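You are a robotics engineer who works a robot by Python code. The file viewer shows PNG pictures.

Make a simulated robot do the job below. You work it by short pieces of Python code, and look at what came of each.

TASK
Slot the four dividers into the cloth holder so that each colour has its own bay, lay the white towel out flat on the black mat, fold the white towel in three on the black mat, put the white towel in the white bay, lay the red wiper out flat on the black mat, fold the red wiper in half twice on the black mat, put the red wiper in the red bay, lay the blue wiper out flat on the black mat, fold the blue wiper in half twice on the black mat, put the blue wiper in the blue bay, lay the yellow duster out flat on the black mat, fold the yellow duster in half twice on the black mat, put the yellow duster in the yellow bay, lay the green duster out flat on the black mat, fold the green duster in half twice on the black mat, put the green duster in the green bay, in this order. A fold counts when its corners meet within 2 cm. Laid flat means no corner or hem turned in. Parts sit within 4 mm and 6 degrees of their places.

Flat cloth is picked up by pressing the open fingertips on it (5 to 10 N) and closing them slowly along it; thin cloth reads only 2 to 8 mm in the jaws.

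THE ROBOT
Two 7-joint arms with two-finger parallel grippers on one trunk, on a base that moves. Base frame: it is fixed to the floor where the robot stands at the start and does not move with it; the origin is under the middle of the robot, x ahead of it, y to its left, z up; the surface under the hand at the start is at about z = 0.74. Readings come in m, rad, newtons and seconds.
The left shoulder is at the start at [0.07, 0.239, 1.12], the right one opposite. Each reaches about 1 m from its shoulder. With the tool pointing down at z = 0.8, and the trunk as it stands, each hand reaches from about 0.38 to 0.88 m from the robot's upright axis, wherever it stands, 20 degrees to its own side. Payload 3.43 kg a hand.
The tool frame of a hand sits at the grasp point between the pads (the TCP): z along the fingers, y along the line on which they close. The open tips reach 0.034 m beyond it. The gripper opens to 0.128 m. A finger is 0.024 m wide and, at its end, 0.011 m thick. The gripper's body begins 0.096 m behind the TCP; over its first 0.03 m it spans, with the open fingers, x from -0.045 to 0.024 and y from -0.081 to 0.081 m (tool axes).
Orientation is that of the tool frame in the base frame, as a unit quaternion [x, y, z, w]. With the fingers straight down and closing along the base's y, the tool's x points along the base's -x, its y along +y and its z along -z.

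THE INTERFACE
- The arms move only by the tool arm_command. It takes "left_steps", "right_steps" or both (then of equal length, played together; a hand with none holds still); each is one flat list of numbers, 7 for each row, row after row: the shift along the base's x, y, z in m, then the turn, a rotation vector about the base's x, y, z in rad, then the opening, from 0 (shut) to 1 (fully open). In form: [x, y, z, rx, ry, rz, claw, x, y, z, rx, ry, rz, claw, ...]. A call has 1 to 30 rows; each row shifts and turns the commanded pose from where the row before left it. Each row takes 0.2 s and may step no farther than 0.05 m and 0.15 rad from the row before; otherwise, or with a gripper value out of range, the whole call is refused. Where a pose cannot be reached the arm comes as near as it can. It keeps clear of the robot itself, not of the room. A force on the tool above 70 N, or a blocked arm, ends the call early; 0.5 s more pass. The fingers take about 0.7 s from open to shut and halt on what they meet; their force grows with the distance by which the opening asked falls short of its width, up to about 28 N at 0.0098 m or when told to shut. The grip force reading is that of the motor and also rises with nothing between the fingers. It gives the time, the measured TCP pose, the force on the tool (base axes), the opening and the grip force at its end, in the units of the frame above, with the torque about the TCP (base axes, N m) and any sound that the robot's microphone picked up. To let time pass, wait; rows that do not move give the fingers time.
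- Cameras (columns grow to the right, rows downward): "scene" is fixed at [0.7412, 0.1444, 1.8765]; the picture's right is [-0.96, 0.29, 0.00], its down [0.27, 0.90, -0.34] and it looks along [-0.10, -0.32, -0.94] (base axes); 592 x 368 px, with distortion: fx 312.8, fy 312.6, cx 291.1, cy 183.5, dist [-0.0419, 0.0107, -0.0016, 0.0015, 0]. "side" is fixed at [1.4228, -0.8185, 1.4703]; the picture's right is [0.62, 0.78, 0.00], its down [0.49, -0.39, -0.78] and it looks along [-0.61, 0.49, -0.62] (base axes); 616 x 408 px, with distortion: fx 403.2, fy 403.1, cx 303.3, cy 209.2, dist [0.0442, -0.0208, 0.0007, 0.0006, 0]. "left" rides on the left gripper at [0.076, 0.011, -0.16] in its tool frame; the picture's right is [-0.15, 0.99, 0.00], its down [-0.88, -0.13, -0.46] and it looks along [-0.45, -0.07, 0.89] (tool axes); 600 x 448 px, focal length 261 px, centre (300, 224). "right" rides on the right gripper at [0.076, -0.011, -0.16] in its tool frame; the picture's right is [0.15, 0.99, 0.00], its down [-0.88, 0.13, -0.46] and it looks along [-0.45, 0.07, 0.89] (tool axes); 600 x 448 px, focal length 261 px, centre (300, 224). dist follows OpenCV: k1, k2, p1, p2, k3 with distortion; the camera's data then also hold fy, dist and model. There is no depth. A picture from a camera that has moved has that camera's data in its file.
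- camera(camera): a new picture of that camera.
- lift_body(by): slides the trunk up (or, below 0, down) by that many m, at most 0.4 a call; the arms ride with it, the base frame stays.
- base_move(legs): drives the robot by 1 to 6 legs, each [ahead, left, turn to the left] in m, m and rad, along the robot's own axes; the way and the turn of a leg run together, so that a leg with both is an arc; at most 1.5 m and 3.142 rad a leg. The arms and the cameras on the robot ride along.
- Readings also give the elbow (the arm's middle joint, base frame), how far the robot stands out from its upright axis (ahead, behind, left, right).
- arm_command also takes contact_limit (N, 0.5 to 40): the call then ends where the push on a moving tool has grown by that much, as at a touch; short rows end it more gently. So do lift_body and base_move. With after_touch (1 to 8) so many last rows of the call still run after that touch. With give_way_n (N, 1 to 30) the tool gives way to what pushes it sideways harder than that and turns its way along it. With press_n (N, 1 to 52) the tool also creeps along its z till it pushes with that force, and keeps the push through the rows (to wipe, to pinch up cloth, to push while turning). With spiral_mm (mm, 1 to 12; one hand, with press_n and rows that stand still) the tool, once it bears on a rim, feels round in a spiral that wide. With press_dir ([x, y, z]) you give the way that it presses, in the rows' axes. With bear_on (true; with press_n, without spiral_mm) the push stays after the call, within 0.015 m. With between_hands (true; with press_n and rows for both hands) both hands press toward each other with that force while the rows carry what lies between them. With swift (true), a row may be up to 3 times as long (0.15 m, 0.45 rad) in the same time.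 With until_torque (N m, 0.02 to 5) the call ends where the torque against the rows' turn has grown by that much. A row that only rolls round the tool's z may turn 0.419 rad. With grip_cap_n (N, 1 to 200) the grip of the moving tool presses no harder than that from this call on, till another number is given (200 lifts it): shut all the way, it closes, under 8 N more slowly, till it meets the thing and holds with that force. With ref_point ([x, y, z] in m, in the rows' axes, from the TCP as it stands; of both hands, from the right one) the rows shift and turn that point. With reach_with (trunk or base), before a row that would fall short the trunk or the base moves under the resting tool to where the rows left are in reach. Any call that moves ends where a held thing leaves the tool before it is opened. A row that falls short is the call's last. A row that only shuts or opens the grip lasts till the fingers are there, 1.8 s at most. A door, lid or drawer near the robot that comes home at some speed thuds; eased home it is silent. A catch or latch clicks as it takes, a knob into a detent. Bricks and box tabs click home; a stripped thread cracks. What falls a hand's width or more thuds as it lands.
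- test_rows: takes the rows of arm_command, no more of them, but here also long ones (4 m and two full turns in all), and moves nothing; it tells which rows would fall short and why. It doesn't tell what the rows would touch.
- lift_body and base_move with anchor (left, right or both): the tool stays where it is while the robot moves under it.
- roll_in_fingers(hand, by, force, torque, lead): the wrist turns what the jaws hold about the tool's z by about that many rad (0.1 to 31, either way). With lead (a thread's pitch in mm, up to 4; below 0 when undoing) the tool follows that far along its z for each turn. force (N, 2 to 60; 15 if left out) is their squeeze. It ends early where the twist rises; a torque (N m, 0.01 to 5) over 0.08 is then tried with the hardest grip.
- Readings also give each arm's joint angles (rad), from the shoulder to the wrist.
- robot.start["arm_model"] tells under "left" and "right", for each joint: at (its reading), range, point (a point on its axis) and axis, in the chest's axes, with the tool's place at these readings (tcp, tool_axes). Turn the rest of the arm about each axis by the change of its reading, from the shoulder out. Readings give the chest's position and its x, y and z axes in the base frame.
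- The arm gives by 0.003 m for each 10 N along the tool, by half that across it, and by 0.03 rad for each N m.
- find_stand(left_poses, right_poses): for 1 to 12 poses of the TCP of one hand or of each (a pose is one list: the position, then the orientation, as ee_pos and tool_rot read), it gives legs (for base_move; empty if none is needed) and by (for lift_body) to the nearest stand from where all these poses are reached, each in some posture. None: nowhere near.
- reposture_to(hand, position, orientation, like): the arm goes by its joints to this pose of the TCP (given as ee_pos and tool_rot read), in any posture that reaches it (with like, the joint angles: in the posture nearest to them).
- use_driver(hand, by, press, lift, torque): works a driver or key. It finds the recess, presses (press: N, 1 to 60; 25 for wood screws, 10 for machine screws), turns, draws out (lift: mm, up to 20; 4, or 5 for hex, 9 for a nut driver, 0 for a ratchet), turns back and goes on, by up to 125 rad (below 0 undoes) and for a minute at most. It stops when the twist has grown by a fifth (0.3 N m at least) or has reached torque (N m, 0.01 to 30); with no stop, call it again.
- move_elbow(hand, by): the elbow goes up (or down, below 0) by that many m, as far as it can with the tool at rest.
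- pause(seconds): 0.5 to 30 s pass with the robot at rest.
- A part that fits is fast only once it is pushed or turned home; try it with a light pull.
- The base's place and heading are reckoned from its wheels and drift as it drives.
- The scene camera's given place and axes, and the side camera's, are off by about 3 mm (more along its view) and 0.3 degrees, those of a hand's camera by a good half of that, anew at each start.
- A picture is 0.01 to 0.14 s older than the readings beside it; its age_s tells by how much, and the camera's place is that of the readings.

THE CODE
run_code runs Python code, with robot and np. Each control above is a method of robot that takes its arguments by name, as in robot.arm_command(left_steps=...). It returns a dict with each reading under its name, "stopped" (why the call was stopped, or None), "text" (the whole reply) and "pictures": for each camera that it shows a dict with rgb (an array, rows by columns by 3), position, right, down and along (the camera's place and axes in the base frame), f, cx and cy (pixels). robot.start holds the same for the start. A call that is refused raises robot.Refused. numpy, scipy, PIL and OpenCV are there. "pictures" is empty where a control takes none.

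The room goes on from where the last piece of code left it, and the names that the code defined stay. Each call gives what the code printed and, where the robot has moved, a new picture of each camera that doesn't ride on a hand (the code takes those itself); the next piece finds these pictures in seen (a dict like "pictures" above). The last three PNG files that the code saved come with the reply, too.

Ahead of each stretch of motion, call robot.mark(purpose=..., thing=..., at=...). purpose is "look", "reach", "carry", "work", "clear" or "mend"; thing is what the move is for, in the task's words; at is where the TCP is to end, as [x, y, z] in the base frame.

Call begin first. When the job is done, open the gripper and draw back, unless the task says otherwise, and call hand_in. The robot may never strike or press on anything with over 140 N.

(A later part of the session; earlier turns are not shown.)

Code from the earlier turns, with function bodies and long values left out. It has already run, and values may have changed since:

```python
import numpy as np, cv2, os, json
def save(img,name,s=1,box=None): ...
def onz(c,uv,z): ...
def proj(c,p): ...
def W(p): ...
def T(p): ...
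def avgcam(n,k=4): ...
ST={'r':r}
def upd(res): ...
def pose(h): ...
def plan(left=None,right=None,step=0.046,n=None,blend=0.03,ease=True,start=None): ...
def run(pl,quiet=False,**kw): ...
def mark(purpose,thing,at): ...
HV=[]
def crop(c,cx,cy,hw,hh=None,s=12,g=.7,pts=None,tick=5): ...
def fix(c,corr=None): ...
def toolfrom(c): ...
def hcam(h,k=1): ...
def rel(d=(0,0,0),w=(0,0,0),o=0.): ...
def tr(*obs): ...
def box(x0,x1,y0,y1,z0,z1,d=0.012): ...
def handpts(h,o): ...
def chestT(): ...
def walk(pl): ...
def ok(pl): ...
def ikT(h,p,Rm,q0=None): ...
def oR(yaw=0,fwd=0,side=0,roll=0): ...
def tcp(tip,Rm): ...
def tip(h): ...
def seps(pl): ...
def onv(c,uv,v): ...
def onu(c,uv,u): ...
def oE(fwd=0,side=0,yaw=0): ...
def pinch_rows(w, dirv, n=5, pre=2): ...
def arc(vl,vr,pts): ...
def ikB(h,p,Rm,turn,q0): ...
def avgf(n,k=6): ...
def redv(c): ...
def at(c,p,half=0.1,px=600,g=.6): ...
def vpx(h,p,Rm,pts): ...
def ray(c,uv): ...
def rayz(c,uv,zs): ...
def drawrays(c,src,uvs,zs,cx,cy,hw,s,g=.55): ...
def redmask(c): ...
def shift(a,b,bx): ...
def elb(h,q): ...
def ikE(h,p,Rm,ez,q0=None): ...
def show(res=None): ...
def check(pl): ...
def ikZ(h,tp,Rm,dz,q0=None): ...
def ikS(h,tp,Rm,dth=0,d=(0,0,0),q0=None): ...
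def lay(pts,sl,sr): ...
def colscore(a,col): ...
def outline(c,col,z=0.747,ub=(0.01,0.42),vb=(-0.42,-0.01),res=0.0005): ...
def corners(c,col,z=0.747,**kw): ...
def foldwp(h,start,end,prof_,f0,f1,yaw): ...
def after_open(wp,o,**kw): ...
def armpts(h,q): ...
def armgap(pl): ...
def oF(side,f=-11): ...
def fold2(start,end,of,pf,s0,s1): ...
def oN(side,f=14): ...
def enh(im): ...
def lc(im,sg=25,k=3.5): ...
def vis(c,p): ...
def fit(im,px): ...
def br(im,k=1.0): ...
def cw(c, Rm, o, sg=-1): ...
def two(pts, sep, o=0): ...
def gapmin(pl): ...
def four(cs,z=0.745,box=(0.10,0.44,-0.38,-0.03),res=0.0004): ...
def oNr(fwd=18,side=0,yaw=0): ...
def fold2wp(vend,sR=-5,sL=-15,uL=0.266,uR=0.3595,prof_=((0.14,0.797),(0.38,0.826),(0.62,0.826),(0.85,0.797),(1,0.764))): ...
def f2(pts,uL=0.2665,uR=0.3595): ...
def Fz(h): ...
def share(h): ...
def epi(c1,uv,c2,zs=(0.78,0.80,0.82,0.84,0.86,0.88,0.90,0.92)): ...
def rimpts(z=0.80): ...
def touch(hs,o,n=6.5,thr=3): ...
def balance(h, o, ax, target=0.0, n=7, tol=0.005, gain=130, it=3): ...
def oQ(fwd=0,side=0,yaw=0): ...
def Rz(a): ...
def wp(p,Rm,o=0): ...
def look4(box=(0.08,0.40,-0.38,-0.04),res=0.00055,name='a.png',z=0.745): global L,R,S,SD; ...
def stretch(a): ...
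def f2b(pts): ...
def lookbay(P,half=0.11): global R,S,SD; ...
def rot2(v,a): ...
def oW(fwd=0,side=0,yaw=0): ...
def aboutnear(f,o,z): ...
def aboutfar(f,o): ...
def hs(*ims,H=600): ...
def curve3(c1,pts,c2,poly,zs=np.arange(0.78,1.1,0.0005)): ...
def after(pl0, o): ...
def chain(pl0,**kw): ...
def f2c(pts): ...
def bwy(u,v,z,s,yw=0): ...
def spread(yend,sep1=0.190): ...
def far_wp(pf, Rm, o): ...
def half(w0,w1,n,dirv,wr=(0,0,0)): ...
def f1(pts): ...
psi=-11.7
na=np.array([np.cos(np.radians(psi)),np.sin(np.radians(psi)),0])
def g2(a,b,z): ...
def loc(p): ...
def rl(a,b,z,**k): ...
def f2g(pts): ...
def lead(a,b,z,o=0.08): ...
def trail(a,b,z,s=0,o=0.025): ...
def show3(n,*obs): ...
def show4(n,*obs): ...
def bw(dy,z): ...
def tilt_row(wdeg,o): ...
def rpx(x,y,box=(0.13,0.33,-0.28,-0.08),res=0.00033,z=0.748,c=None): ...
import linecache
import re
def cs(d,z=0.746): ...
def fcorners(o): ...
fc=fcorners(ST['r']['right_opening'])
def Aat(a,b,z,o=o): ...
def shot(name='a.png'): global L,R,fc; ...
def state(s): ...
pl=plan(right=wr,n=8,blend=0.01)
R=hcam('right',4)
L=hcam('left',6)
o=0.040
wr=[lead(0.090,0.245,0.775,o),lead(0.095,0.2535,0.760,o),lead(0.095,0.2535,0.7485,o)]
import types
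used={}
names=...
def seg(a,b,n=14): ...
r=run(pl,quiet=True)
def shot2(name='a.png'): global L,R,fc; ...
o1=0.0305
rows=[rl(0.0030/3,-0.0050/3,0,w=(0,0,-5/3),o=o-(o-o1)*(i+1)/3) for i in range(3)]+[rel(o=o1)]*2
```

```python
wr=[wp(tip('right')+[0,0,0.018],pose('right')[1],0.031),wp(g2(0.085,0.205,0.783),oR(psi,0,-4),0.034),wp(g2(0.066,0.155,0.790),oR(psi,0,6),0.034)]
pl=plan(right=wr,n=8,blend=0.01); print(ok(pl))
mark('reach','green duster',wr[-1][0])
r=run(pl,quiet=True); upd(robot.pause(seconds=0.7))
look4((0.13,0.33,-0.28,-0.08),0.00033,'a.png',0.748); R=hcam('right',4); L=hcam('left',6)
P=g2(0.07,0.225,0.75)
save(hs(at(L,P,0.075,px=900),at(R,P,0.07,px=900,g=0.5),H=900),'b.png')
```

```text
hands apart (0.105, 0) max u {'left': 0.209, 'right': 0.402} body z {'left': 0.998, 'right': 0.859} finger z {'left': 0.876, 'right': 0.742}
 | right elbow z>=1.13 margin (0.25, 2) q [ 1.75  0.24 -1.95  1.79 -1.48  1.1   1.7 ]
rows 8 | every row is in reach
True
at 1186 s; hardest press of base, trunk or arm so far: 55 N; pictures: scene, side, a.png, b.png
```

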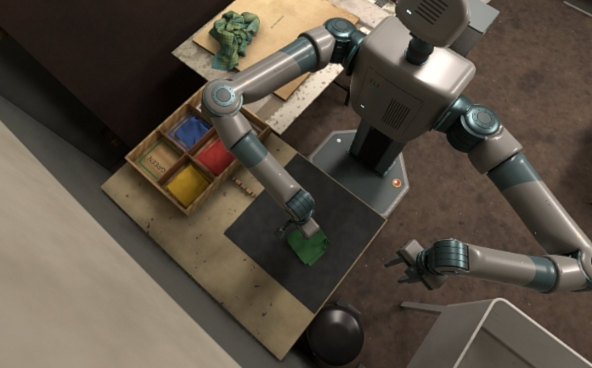

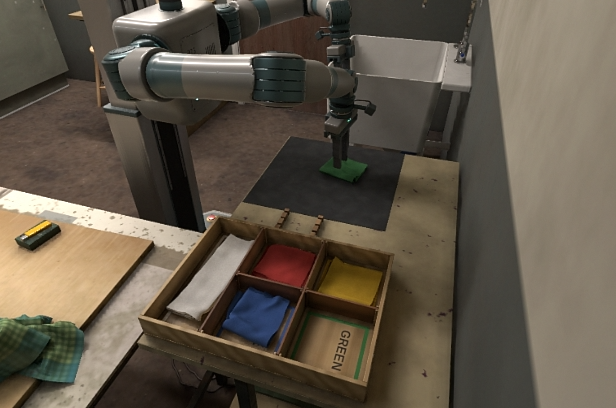

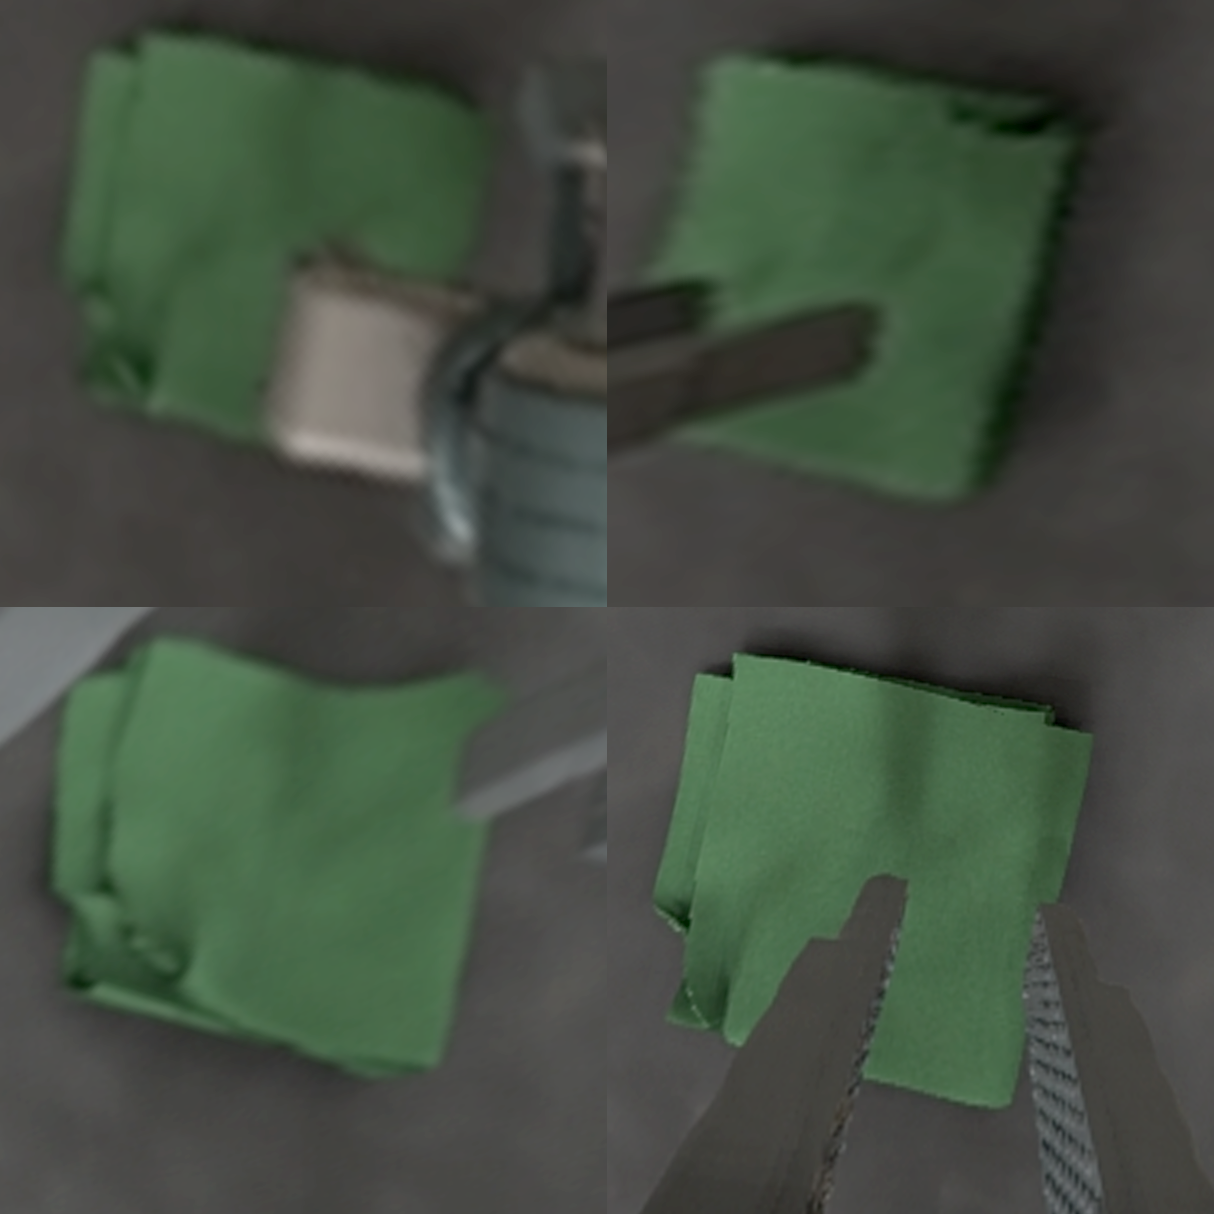

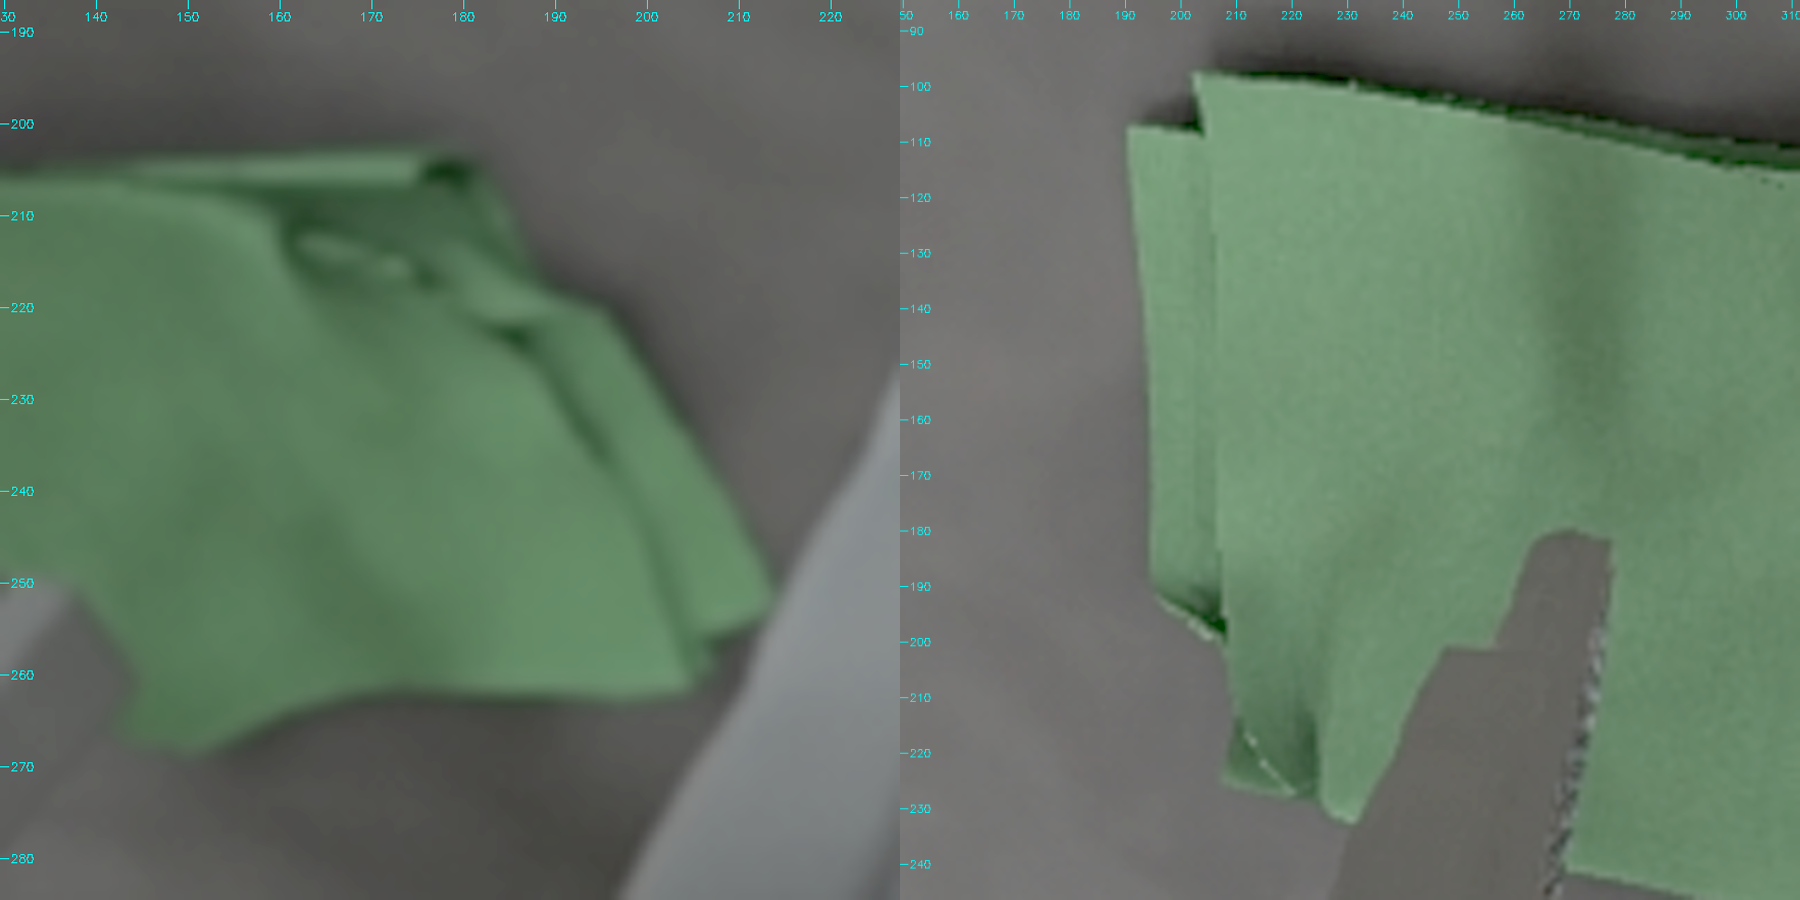

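```python
S=avgcam('scene',8); SD=avgcam('side',10)
c4=show3('C4',(R,(202.3,97.3)),(L,(205.3,261.8)))
c3=show3('C3',(R,(190.3,107.2)),(L,(214,253)))
c1=g2(0.118,0.2505,0.7435)
for z in (0.747,0.750,0.753): print('C2',loc(T(onz(fix(L),np.array((208,259.5)),z))), proj(fix(R),onz(fix(L),np.array((208,259.5)),z)))
print(np.linalg.norm(c4-c3),np.linalg.norm(c1-c3),np.linalg.norm(c1-c4))
P=g2(0.115,0.252,0.748)
for c in (S,SD): print(proj(fix(c),np.array([W(c3),W(c4),W(c1)])))
save(hs(stretch(crop(L,207,255,14,s=28)),stretch(crop(S,*proj(fix(S),W(P)),7,s=56,pts=proj(fix(S),np.array([W(c3),W(c4),W(c1)])))),stretch(crop(SD,*proj(fix(SD),W(P)),8,s=48,pts=proj(fix(SD),np.array([W(c3),W(c4),W(c1)])))),H=600),'a.png')
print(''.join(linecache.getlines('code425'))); print('----'); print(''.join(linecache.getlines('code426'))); print('----'); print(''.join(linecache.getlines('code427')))
```

```text
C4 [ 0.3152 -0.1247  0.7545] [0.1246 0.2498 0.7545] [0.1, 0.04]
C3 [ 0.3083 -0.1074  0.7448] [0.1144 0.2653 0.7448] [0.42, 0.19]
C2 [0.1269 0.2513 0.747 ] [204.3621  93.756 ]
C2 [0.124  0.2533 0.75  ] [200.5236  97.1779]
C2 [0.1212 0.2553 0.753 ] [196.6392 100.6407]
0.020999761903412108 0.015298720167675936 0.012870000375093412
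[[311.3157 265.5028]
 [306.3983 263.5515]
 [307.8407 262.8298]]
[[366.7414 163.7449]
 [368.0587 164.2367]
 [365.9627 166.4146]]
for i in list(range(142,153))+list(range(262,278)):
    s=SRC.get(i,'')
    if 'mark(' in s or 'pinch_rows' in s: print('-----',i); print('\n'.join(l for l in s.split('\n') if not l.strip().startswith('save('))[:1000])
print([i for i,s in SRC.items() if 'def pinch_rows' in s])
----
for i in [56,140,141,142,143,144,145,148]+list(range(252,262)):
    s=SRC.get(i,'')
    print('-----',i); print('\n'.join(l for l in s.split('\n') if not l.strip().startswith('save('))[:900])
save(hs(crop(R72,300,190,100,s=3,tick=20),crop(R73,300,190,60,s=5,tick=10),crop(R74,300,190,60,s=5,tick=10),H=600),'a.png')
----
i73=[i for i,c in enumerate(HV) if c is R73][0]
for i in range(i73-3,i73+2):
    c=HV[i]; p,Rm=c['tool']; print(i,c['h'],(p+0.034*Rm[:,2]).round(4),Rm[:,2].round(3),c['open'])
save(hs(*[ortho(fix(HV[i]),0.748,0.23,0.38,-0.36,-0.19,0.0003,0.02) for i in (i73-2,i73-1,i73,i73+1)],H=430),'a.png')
at 1186 s; hardest press of base, trunk or arm so far: 55 N; pictures: a.png
```

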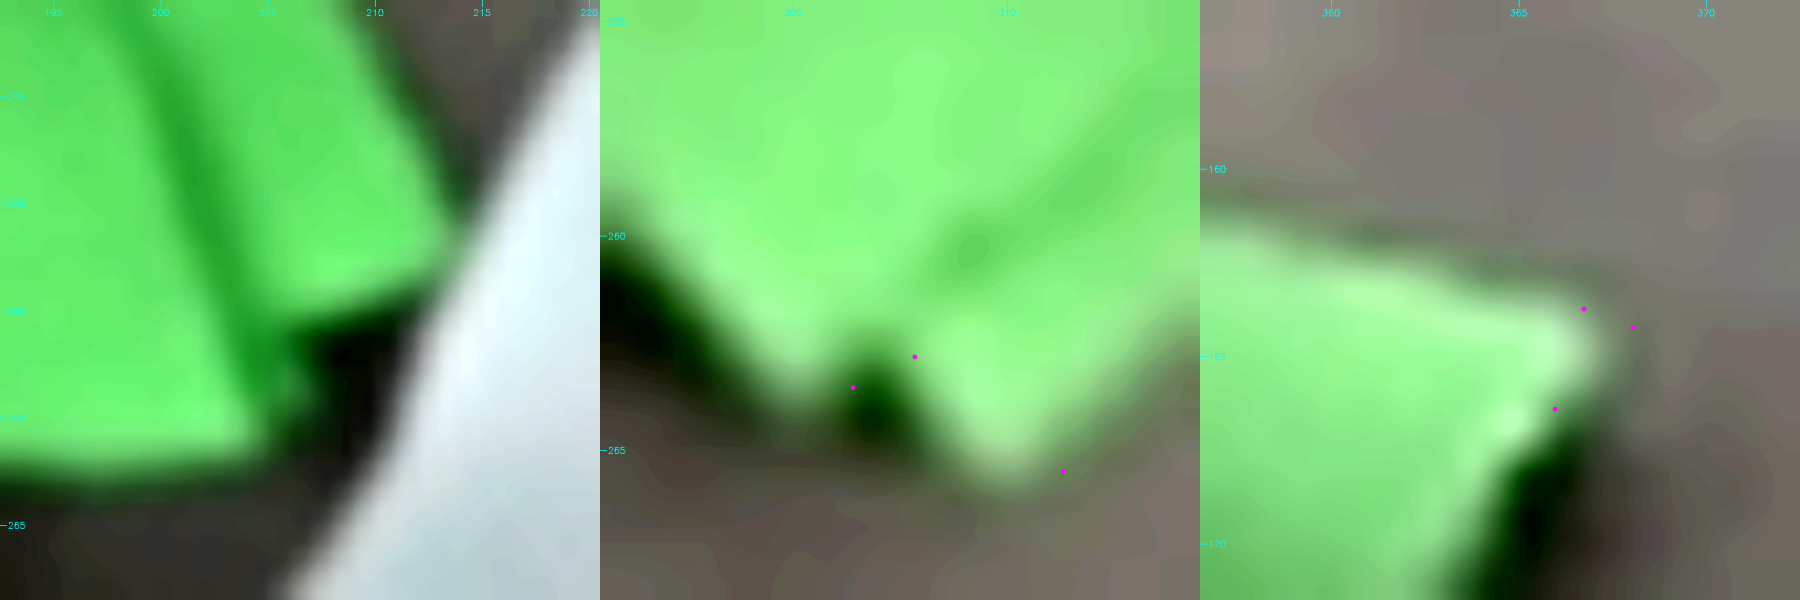

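```python
Rw=oR(psi,0,6); o=0.034
def trailA(a,b,z,o=0.034): return wp(g2(a,b,z)-Rw[:,1]*o/2,Rw,o)
wr=[trailA(0.100,0.226,0.775),trailA(0.106,0.236,0.760),trailA(0.106,0.237,0.7535)]
pl=plan(right=wr,n=7,blend=0.006); print(ok(pl))
mark('work','green duster',wr[-1][0])
r=run(pl,quiet=True); print(r['stopped'],share('right')['F'])
shot2('b.png'); Ra=R; print(loc(fc['Afo']))
run({'right':[rl(-0.0008,0.0035,0,o=o)]*2},quiet=True); print(share('right')['F'])
shot2(); print(loc(fc['Afo']))
```

```text
hands apart (0.12, 5) max u {'left': 0.209, 'right': 0.399} body z {'left': 0.998, 'right': 0.876} finger z {'left': 0.876, 'right': 0.752}
 | right elbow z>=1.13 margin (0.41, 2) q [ 1.64  0.01 -1.92  1.39 -1.43  1.13  1.54]
rows 7 | every row is in reach
True
None [ 0.3 -0.1  0.1]
open 0.0339
Afi [0.1176 0.2365 0.7523]
Bfi [0.1177 0.2702 0.7557]
Bfo [0.1177 0.2811 0.7568]
[0.1176 0.2255 0.7512]
[-0.2 -0.2 -0.3]
open 0.0339
Afi [0.1152 0.2442 0.7516]
Bfi [0.1153 0.2779 0.7551]
Bfo [0.1153 0.2888 0.7562]
[0.1152 0.2332 0.7505]
at 1189 s; hardest press of base, trunk or arm so far: 55 N; pictures: scene, side, b.png, a.png
```

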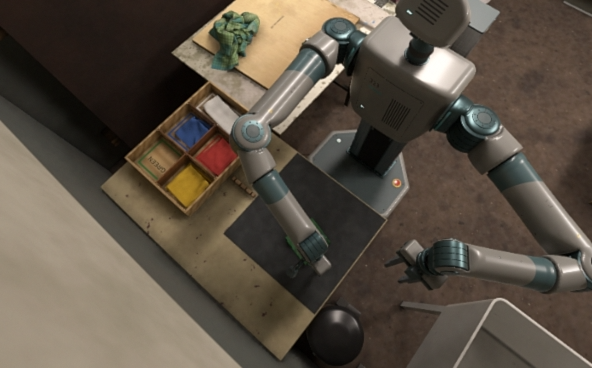

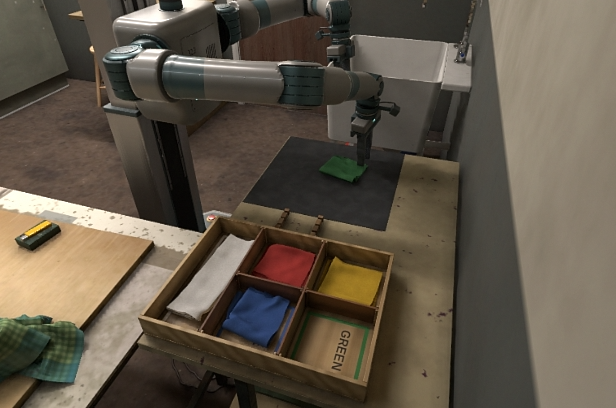

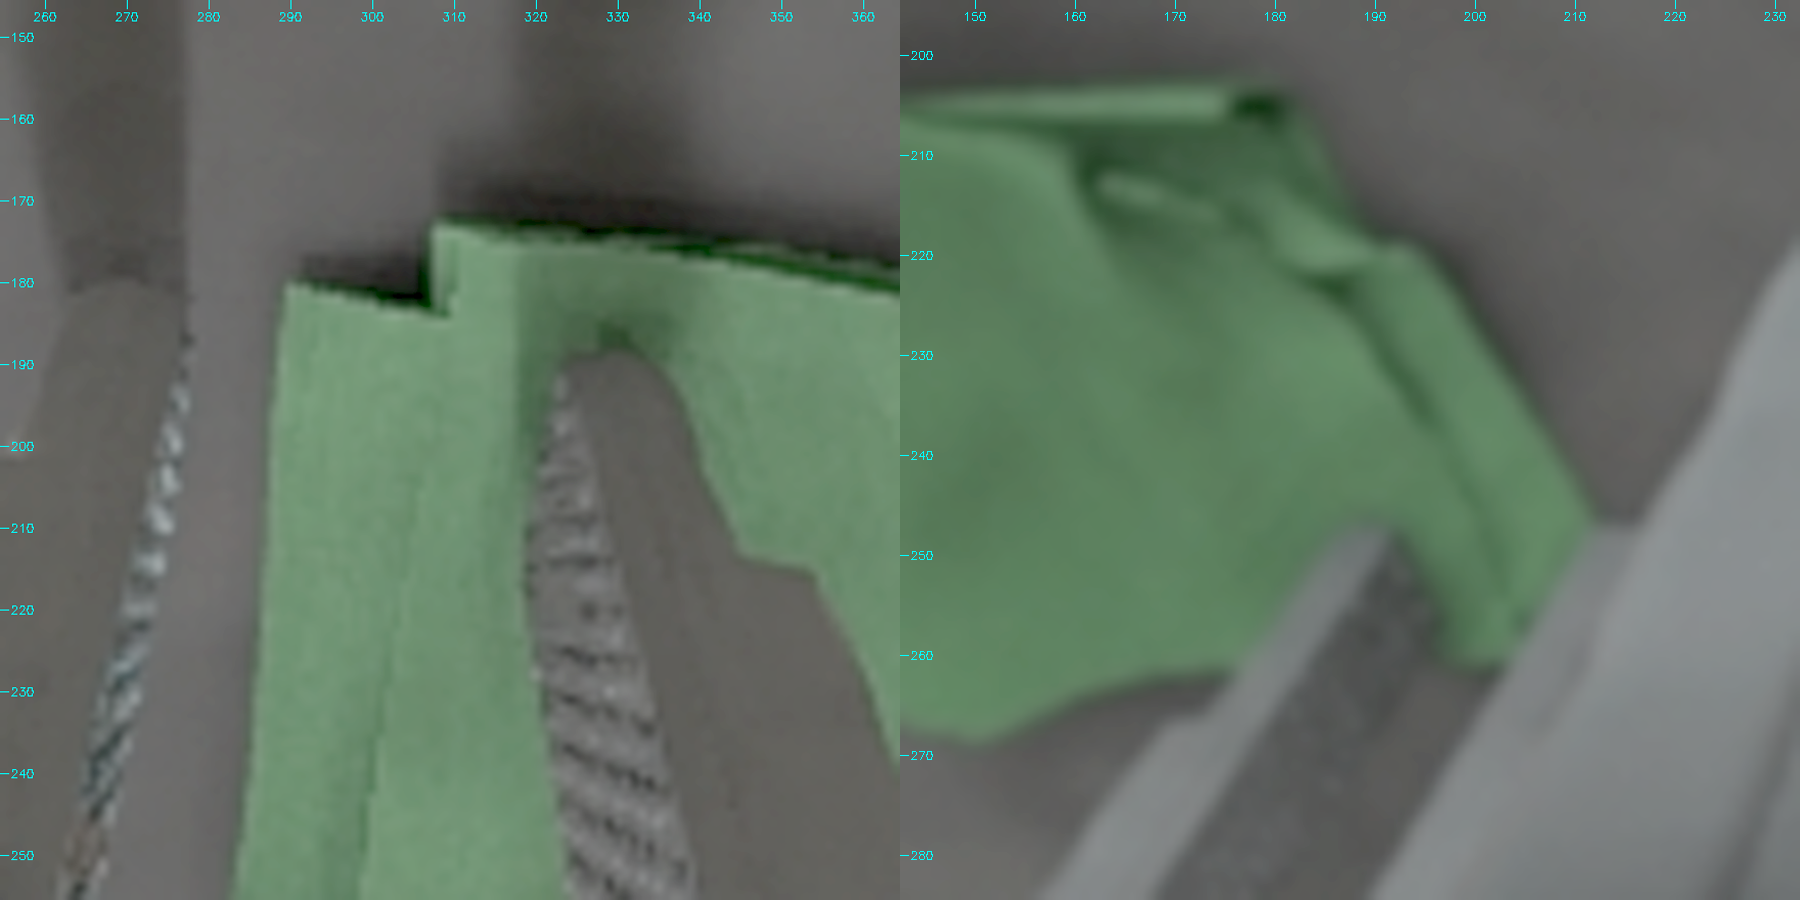

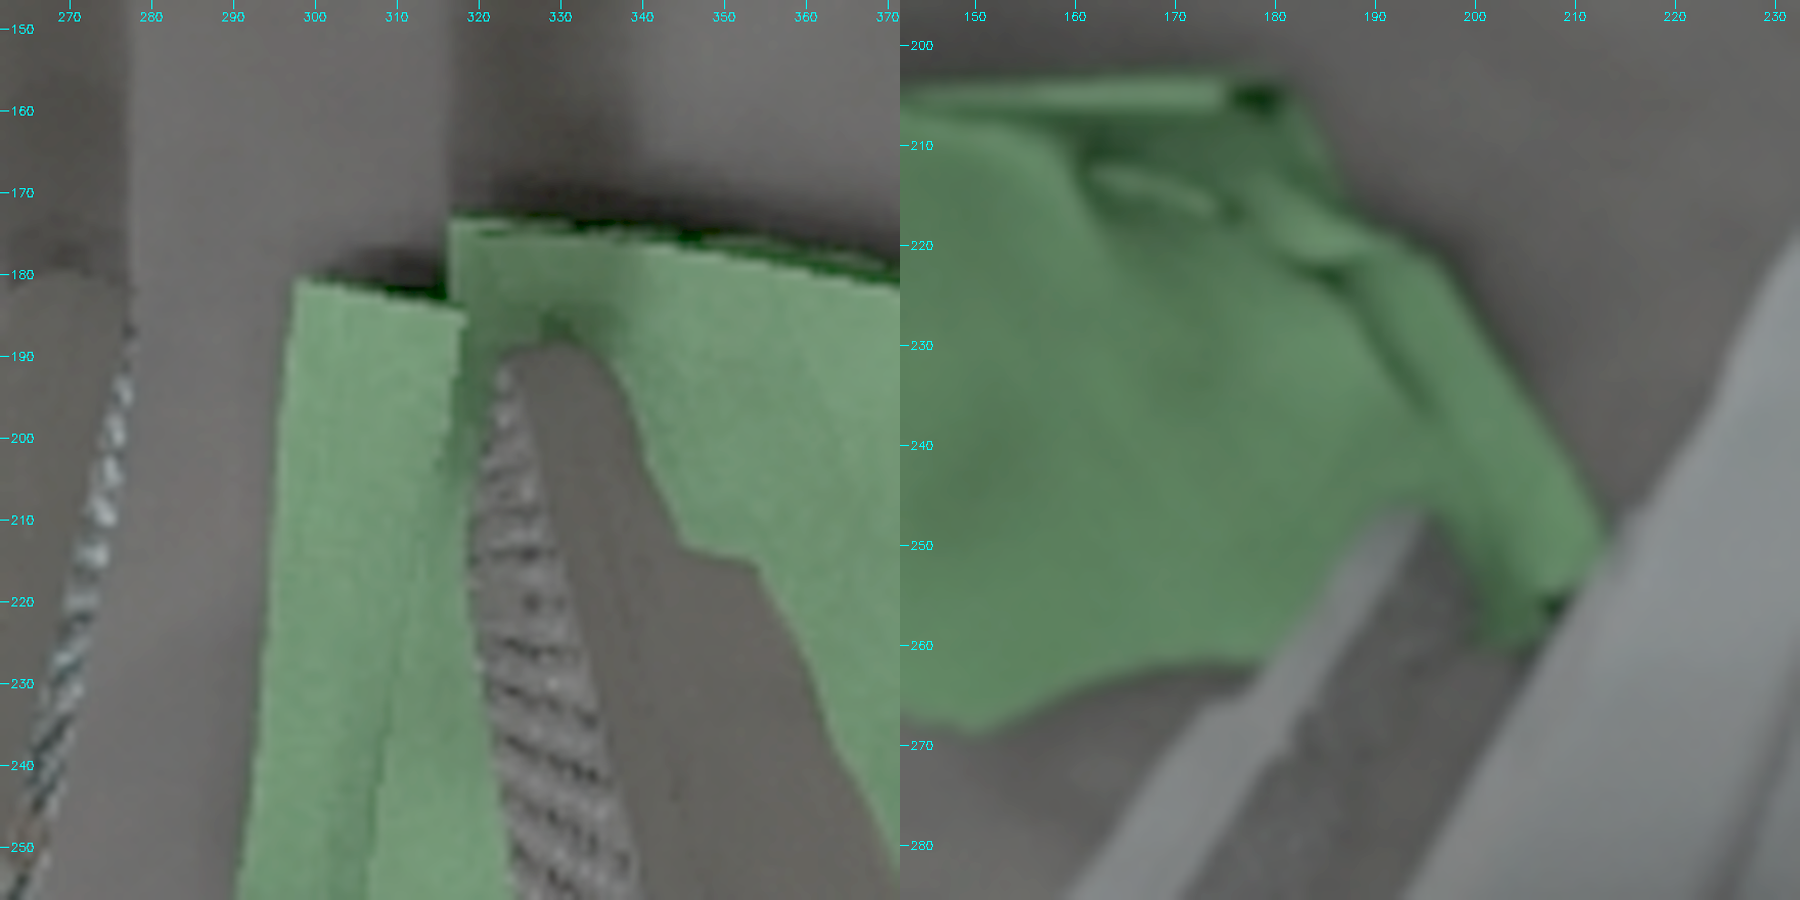

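```python
RV=[c for c in HV if c['h']=='right'][-8:]
for c in RV: print(loc(T(c['position'])) )
Rh=[c for c in RV if loc(T(c['position']))[1]<0.16][-1]
save(hs(stretch(crop(Rh,200,103,16,s=26)),stretch(crop(Ra,303,178,18,s=24)),stretch(crop(R,311,179,18,s=24)),H=620),'a.png')
show3('C3',(Rh,(190.3,107.2)),(Ra,(289.3,180)),(R,(297.5,180.7)))
show3('C2',(Rh,(202.3,97.3)),(Ra,(307.5,172.2)),(R,(316.5,172.8)))
```

```text
[0.1388 0.1834 0.9837]
[0.1388 0.1834 0.9837]
[0.1724 0.2837 0.9387]
[0.1764 0.272  0.937 ]
[0.1438 0.1483 0.9831]
[0.1438 0.1483 0.9831]
[0.1813 0.2463 0.9482]
[0.1804 0.2518 0.9471]
C3 [ 0.3082 -0.1082  0.7459] [0.1144 0.2645 0.7459] [0.11, 0.74, 0.76]
C2 [ 0.3156 -0.1237  0.7516] [0.1248 0.2508 0.7516] [0.67, 0.78, 1.16]
at 1189 s; hardest press of base, trunk or arm so far: 55 N; pictures: a.png
```

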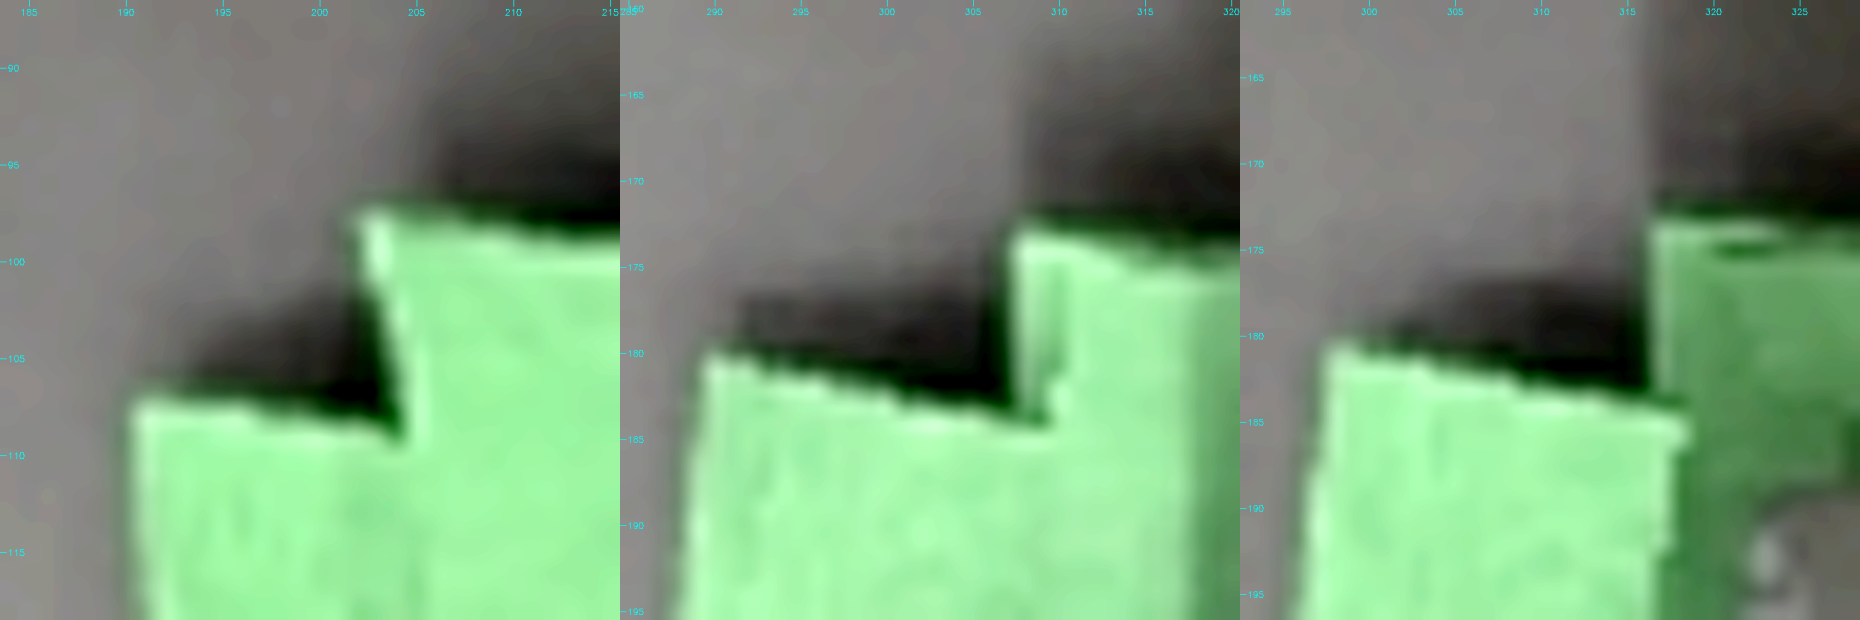

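```python
Rw=oR(psi,4,6); o=0.034
def nearA(a,b,z,o=0.034): return wp(g2(a+0.012,b,z+0.0008)-Rw[:,1]*o/2,Rw,o)
wr=[wp(tip('right')+[0,0,0.005]+0.006*na,pose('right')[1],o),nearA(0.1185,0.2415,0.757),nearA(0.1185,0.2415,0.7495)]
pl=plan(right=wr,n=5,blend=0.003)
mark('work','green duster',wr[-1][0])
r=run(pl,quiet=True); print(r['stopped'],share('right')['F'])
touch(['right'],o,n=2.5,thr=1.2)
shot2(); print(loc(fc['Ani']),loc(fc['Ano']))
```

```text
None [-0.3 -0.1  1. ]
right {'F': array([ 0.3, -1. ,  2.2]), 'du': np.float64(-0.0363), 'dv': np.float64(-0.0227)} [ 0.3224 -0.1178  0.7505]
open 0.0339
Afi [0.1424 0.2411 0.7496]
Bfi [0.1422 0.2748 0.7531]
Bfo [0.1421 0.2858 0.7543]
[0.1185 0.2411 0.7478] [0.1186 0.2301 0.7467]
at 1191 s; hardest press of base, trunk or arm so far: 55 N; pictures: scene, side, a.png
```

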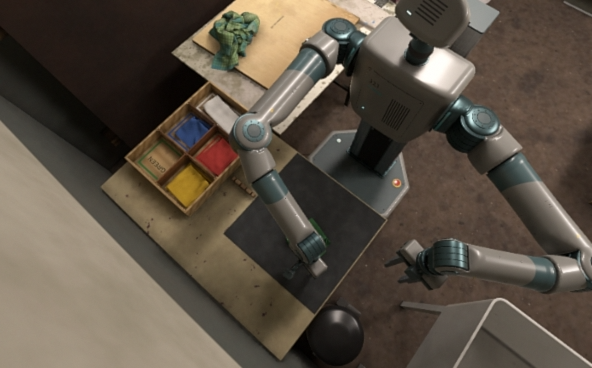

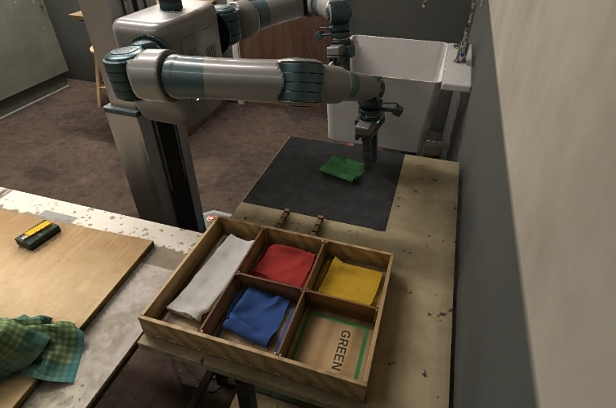

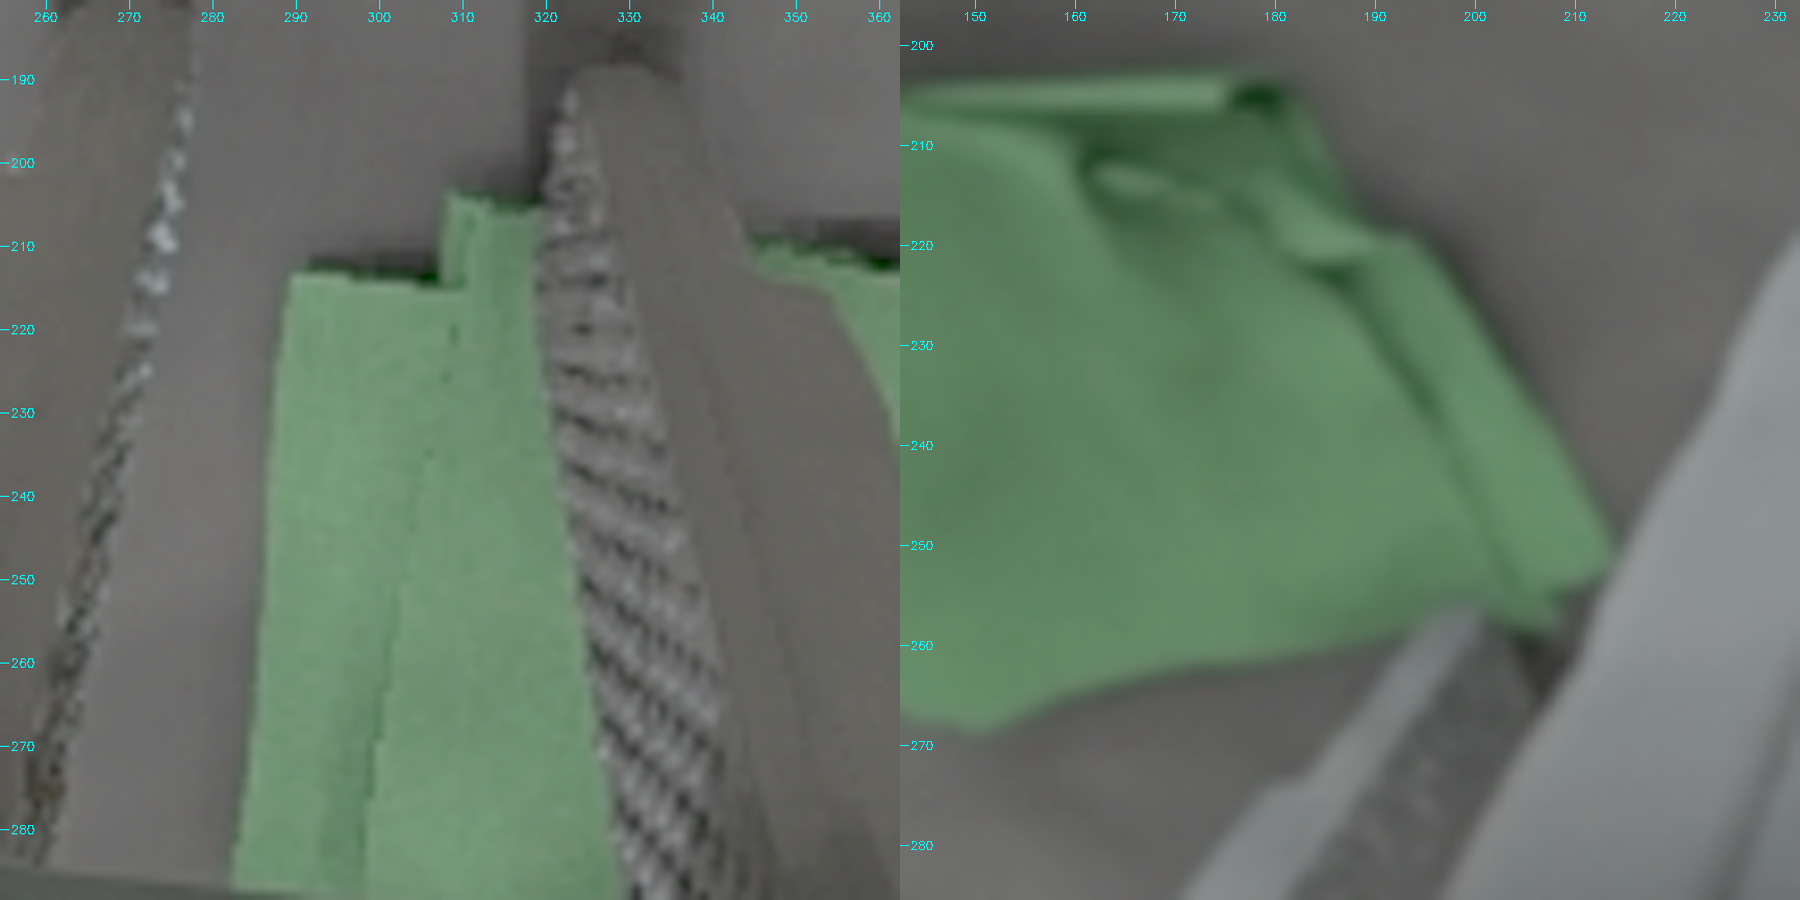

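```python
cs(dict(C2=(308.3,203.3),C3=(289.3,213)),0.747)
run({'right':[rl(0.0012,0.003,0,o=o),rl(0,0.003,0,o=o)]+[rel(o=o)]*2},quiet=True,press_n=2.5,press_dir=[0,0,-1]); print(share('right'))
shot2(); print(loc(fc['Ani']),loc(fc['Ano']))
```

```text
C2 [0.1275 0.2506 0.747 ]
C3 [0.1163 0.2646 0.747 ]
{'C2C3': 17.9}
{'F': array([ 0.6, -1. ,  2.8]), 'du': np.float64(-0.0305), 'dv': np.float64(-0.029)}
open 0.0337
Afi [0.1439 0.2479 0.7481]
Bfi [0.1437 0.2815 0.7515]
Bfo [0.1436 0.2924 0.7526]
[0.12   0.2479 0.7463] [0.1201 0.237  0.7452]
at 1192 s; hardest press of base, trunk or arm so far: 55 N; pictures: scene, side, a.png
```

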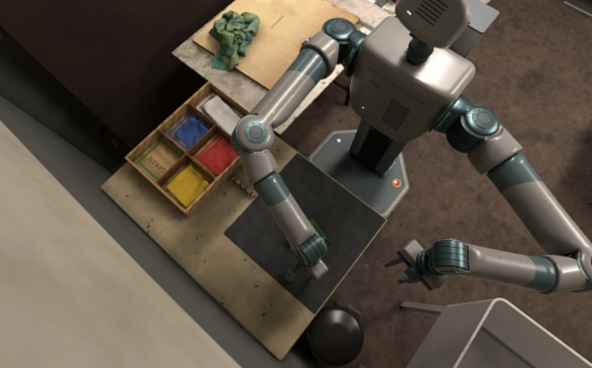

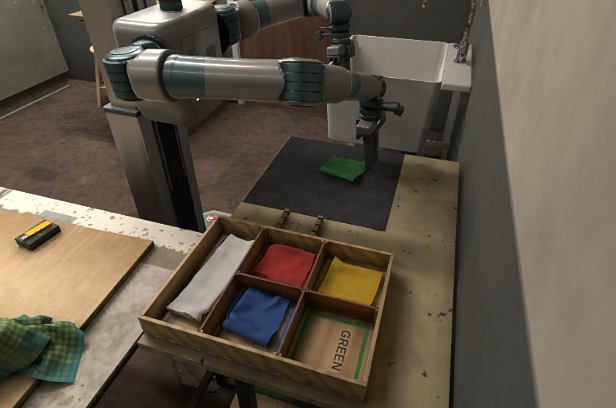

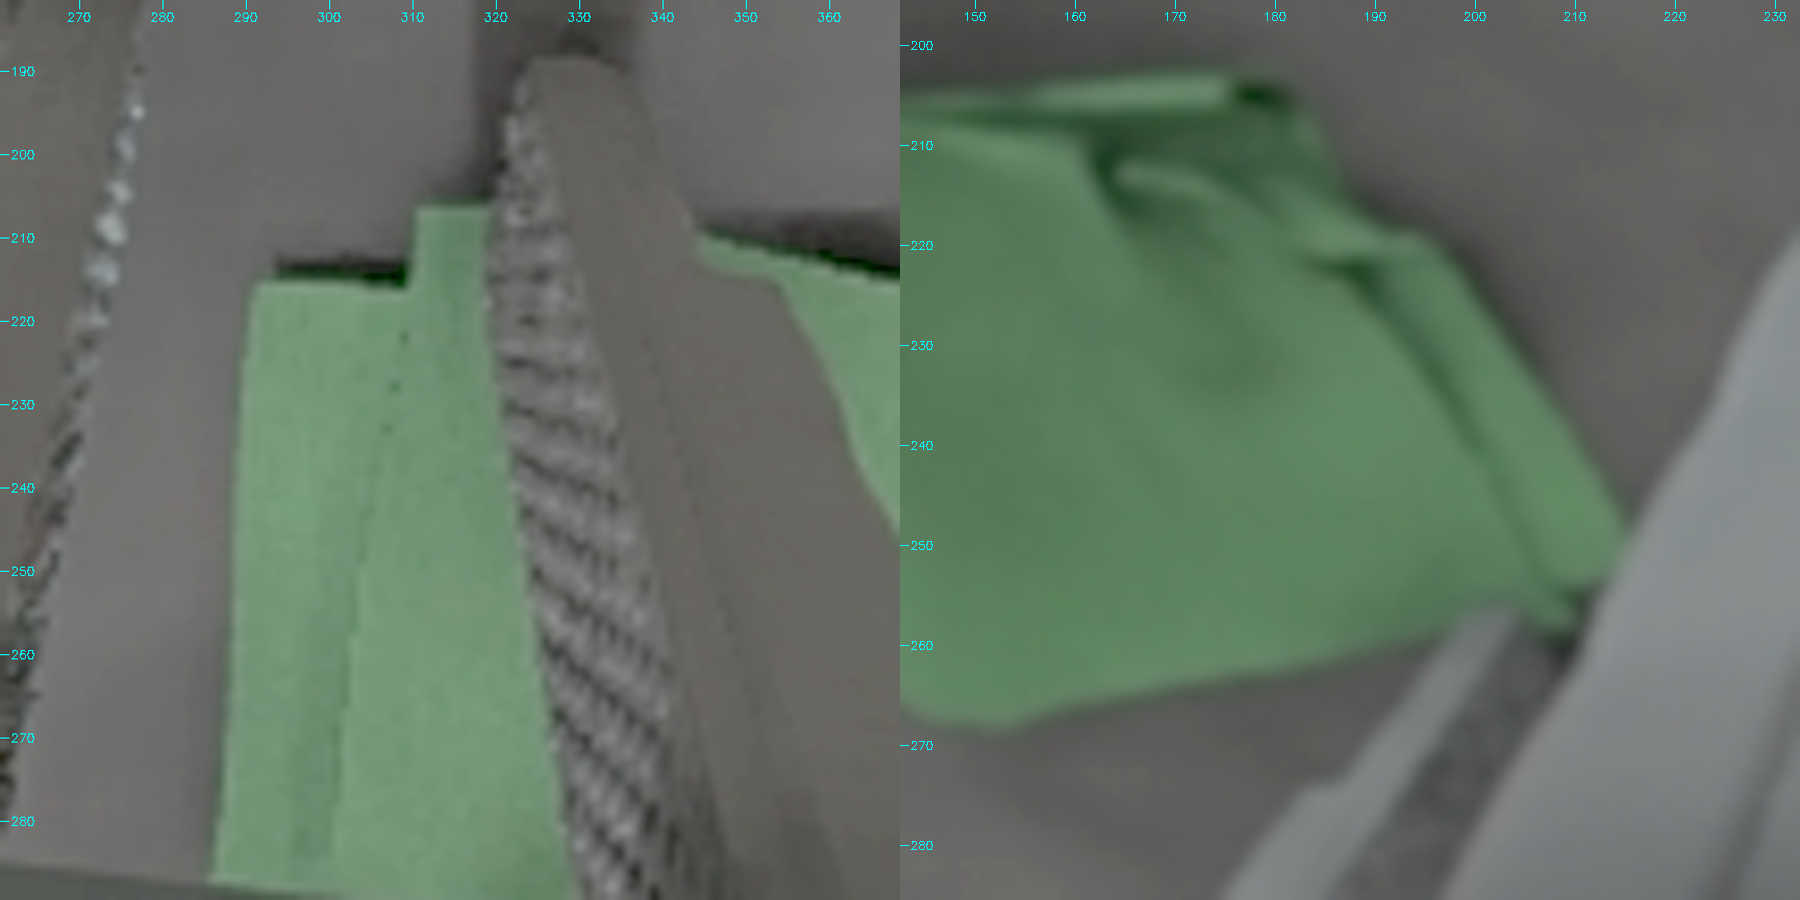

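```python
cs(dict(C4=(310.3,206),C3=(291.2,215)),0.747)
run({'right':[rl(-0.001,0.003,0,o=o)]+[rel(o=o)]},quiet=True,press_n=2.5,press_dir=[0,0,-1])
mark('clear','green duster',tcp(tip('right')+[0,0,0.012],pose('right')[1]))
run({'right':[rl(0,0,0.006,o=o)]*2},quiet=True); upd(robot.pause(seconds=0.5))
shot2(); print(loc(fc['Ani']),loc(fc['Ano']))
```

```text
C4 [0.1254 0.2539 0.747 ]
C3 [0.1147 0.2681 0.747 ]
{'C4C3': 17.8}
open 0.0338
Afi [0.1436 0.2494 0.7603]
Bfi [0.1433 0.2831 0.7638]
Bfo [0.1431 0.294  0.765 ]
[0.1197 0.2494 0.7585] [0.1198 0.2384 0.7574]
at 1194 s; hardest press of base, trunk or arm so far: 55 N; pictures: scene, side, a.png
```

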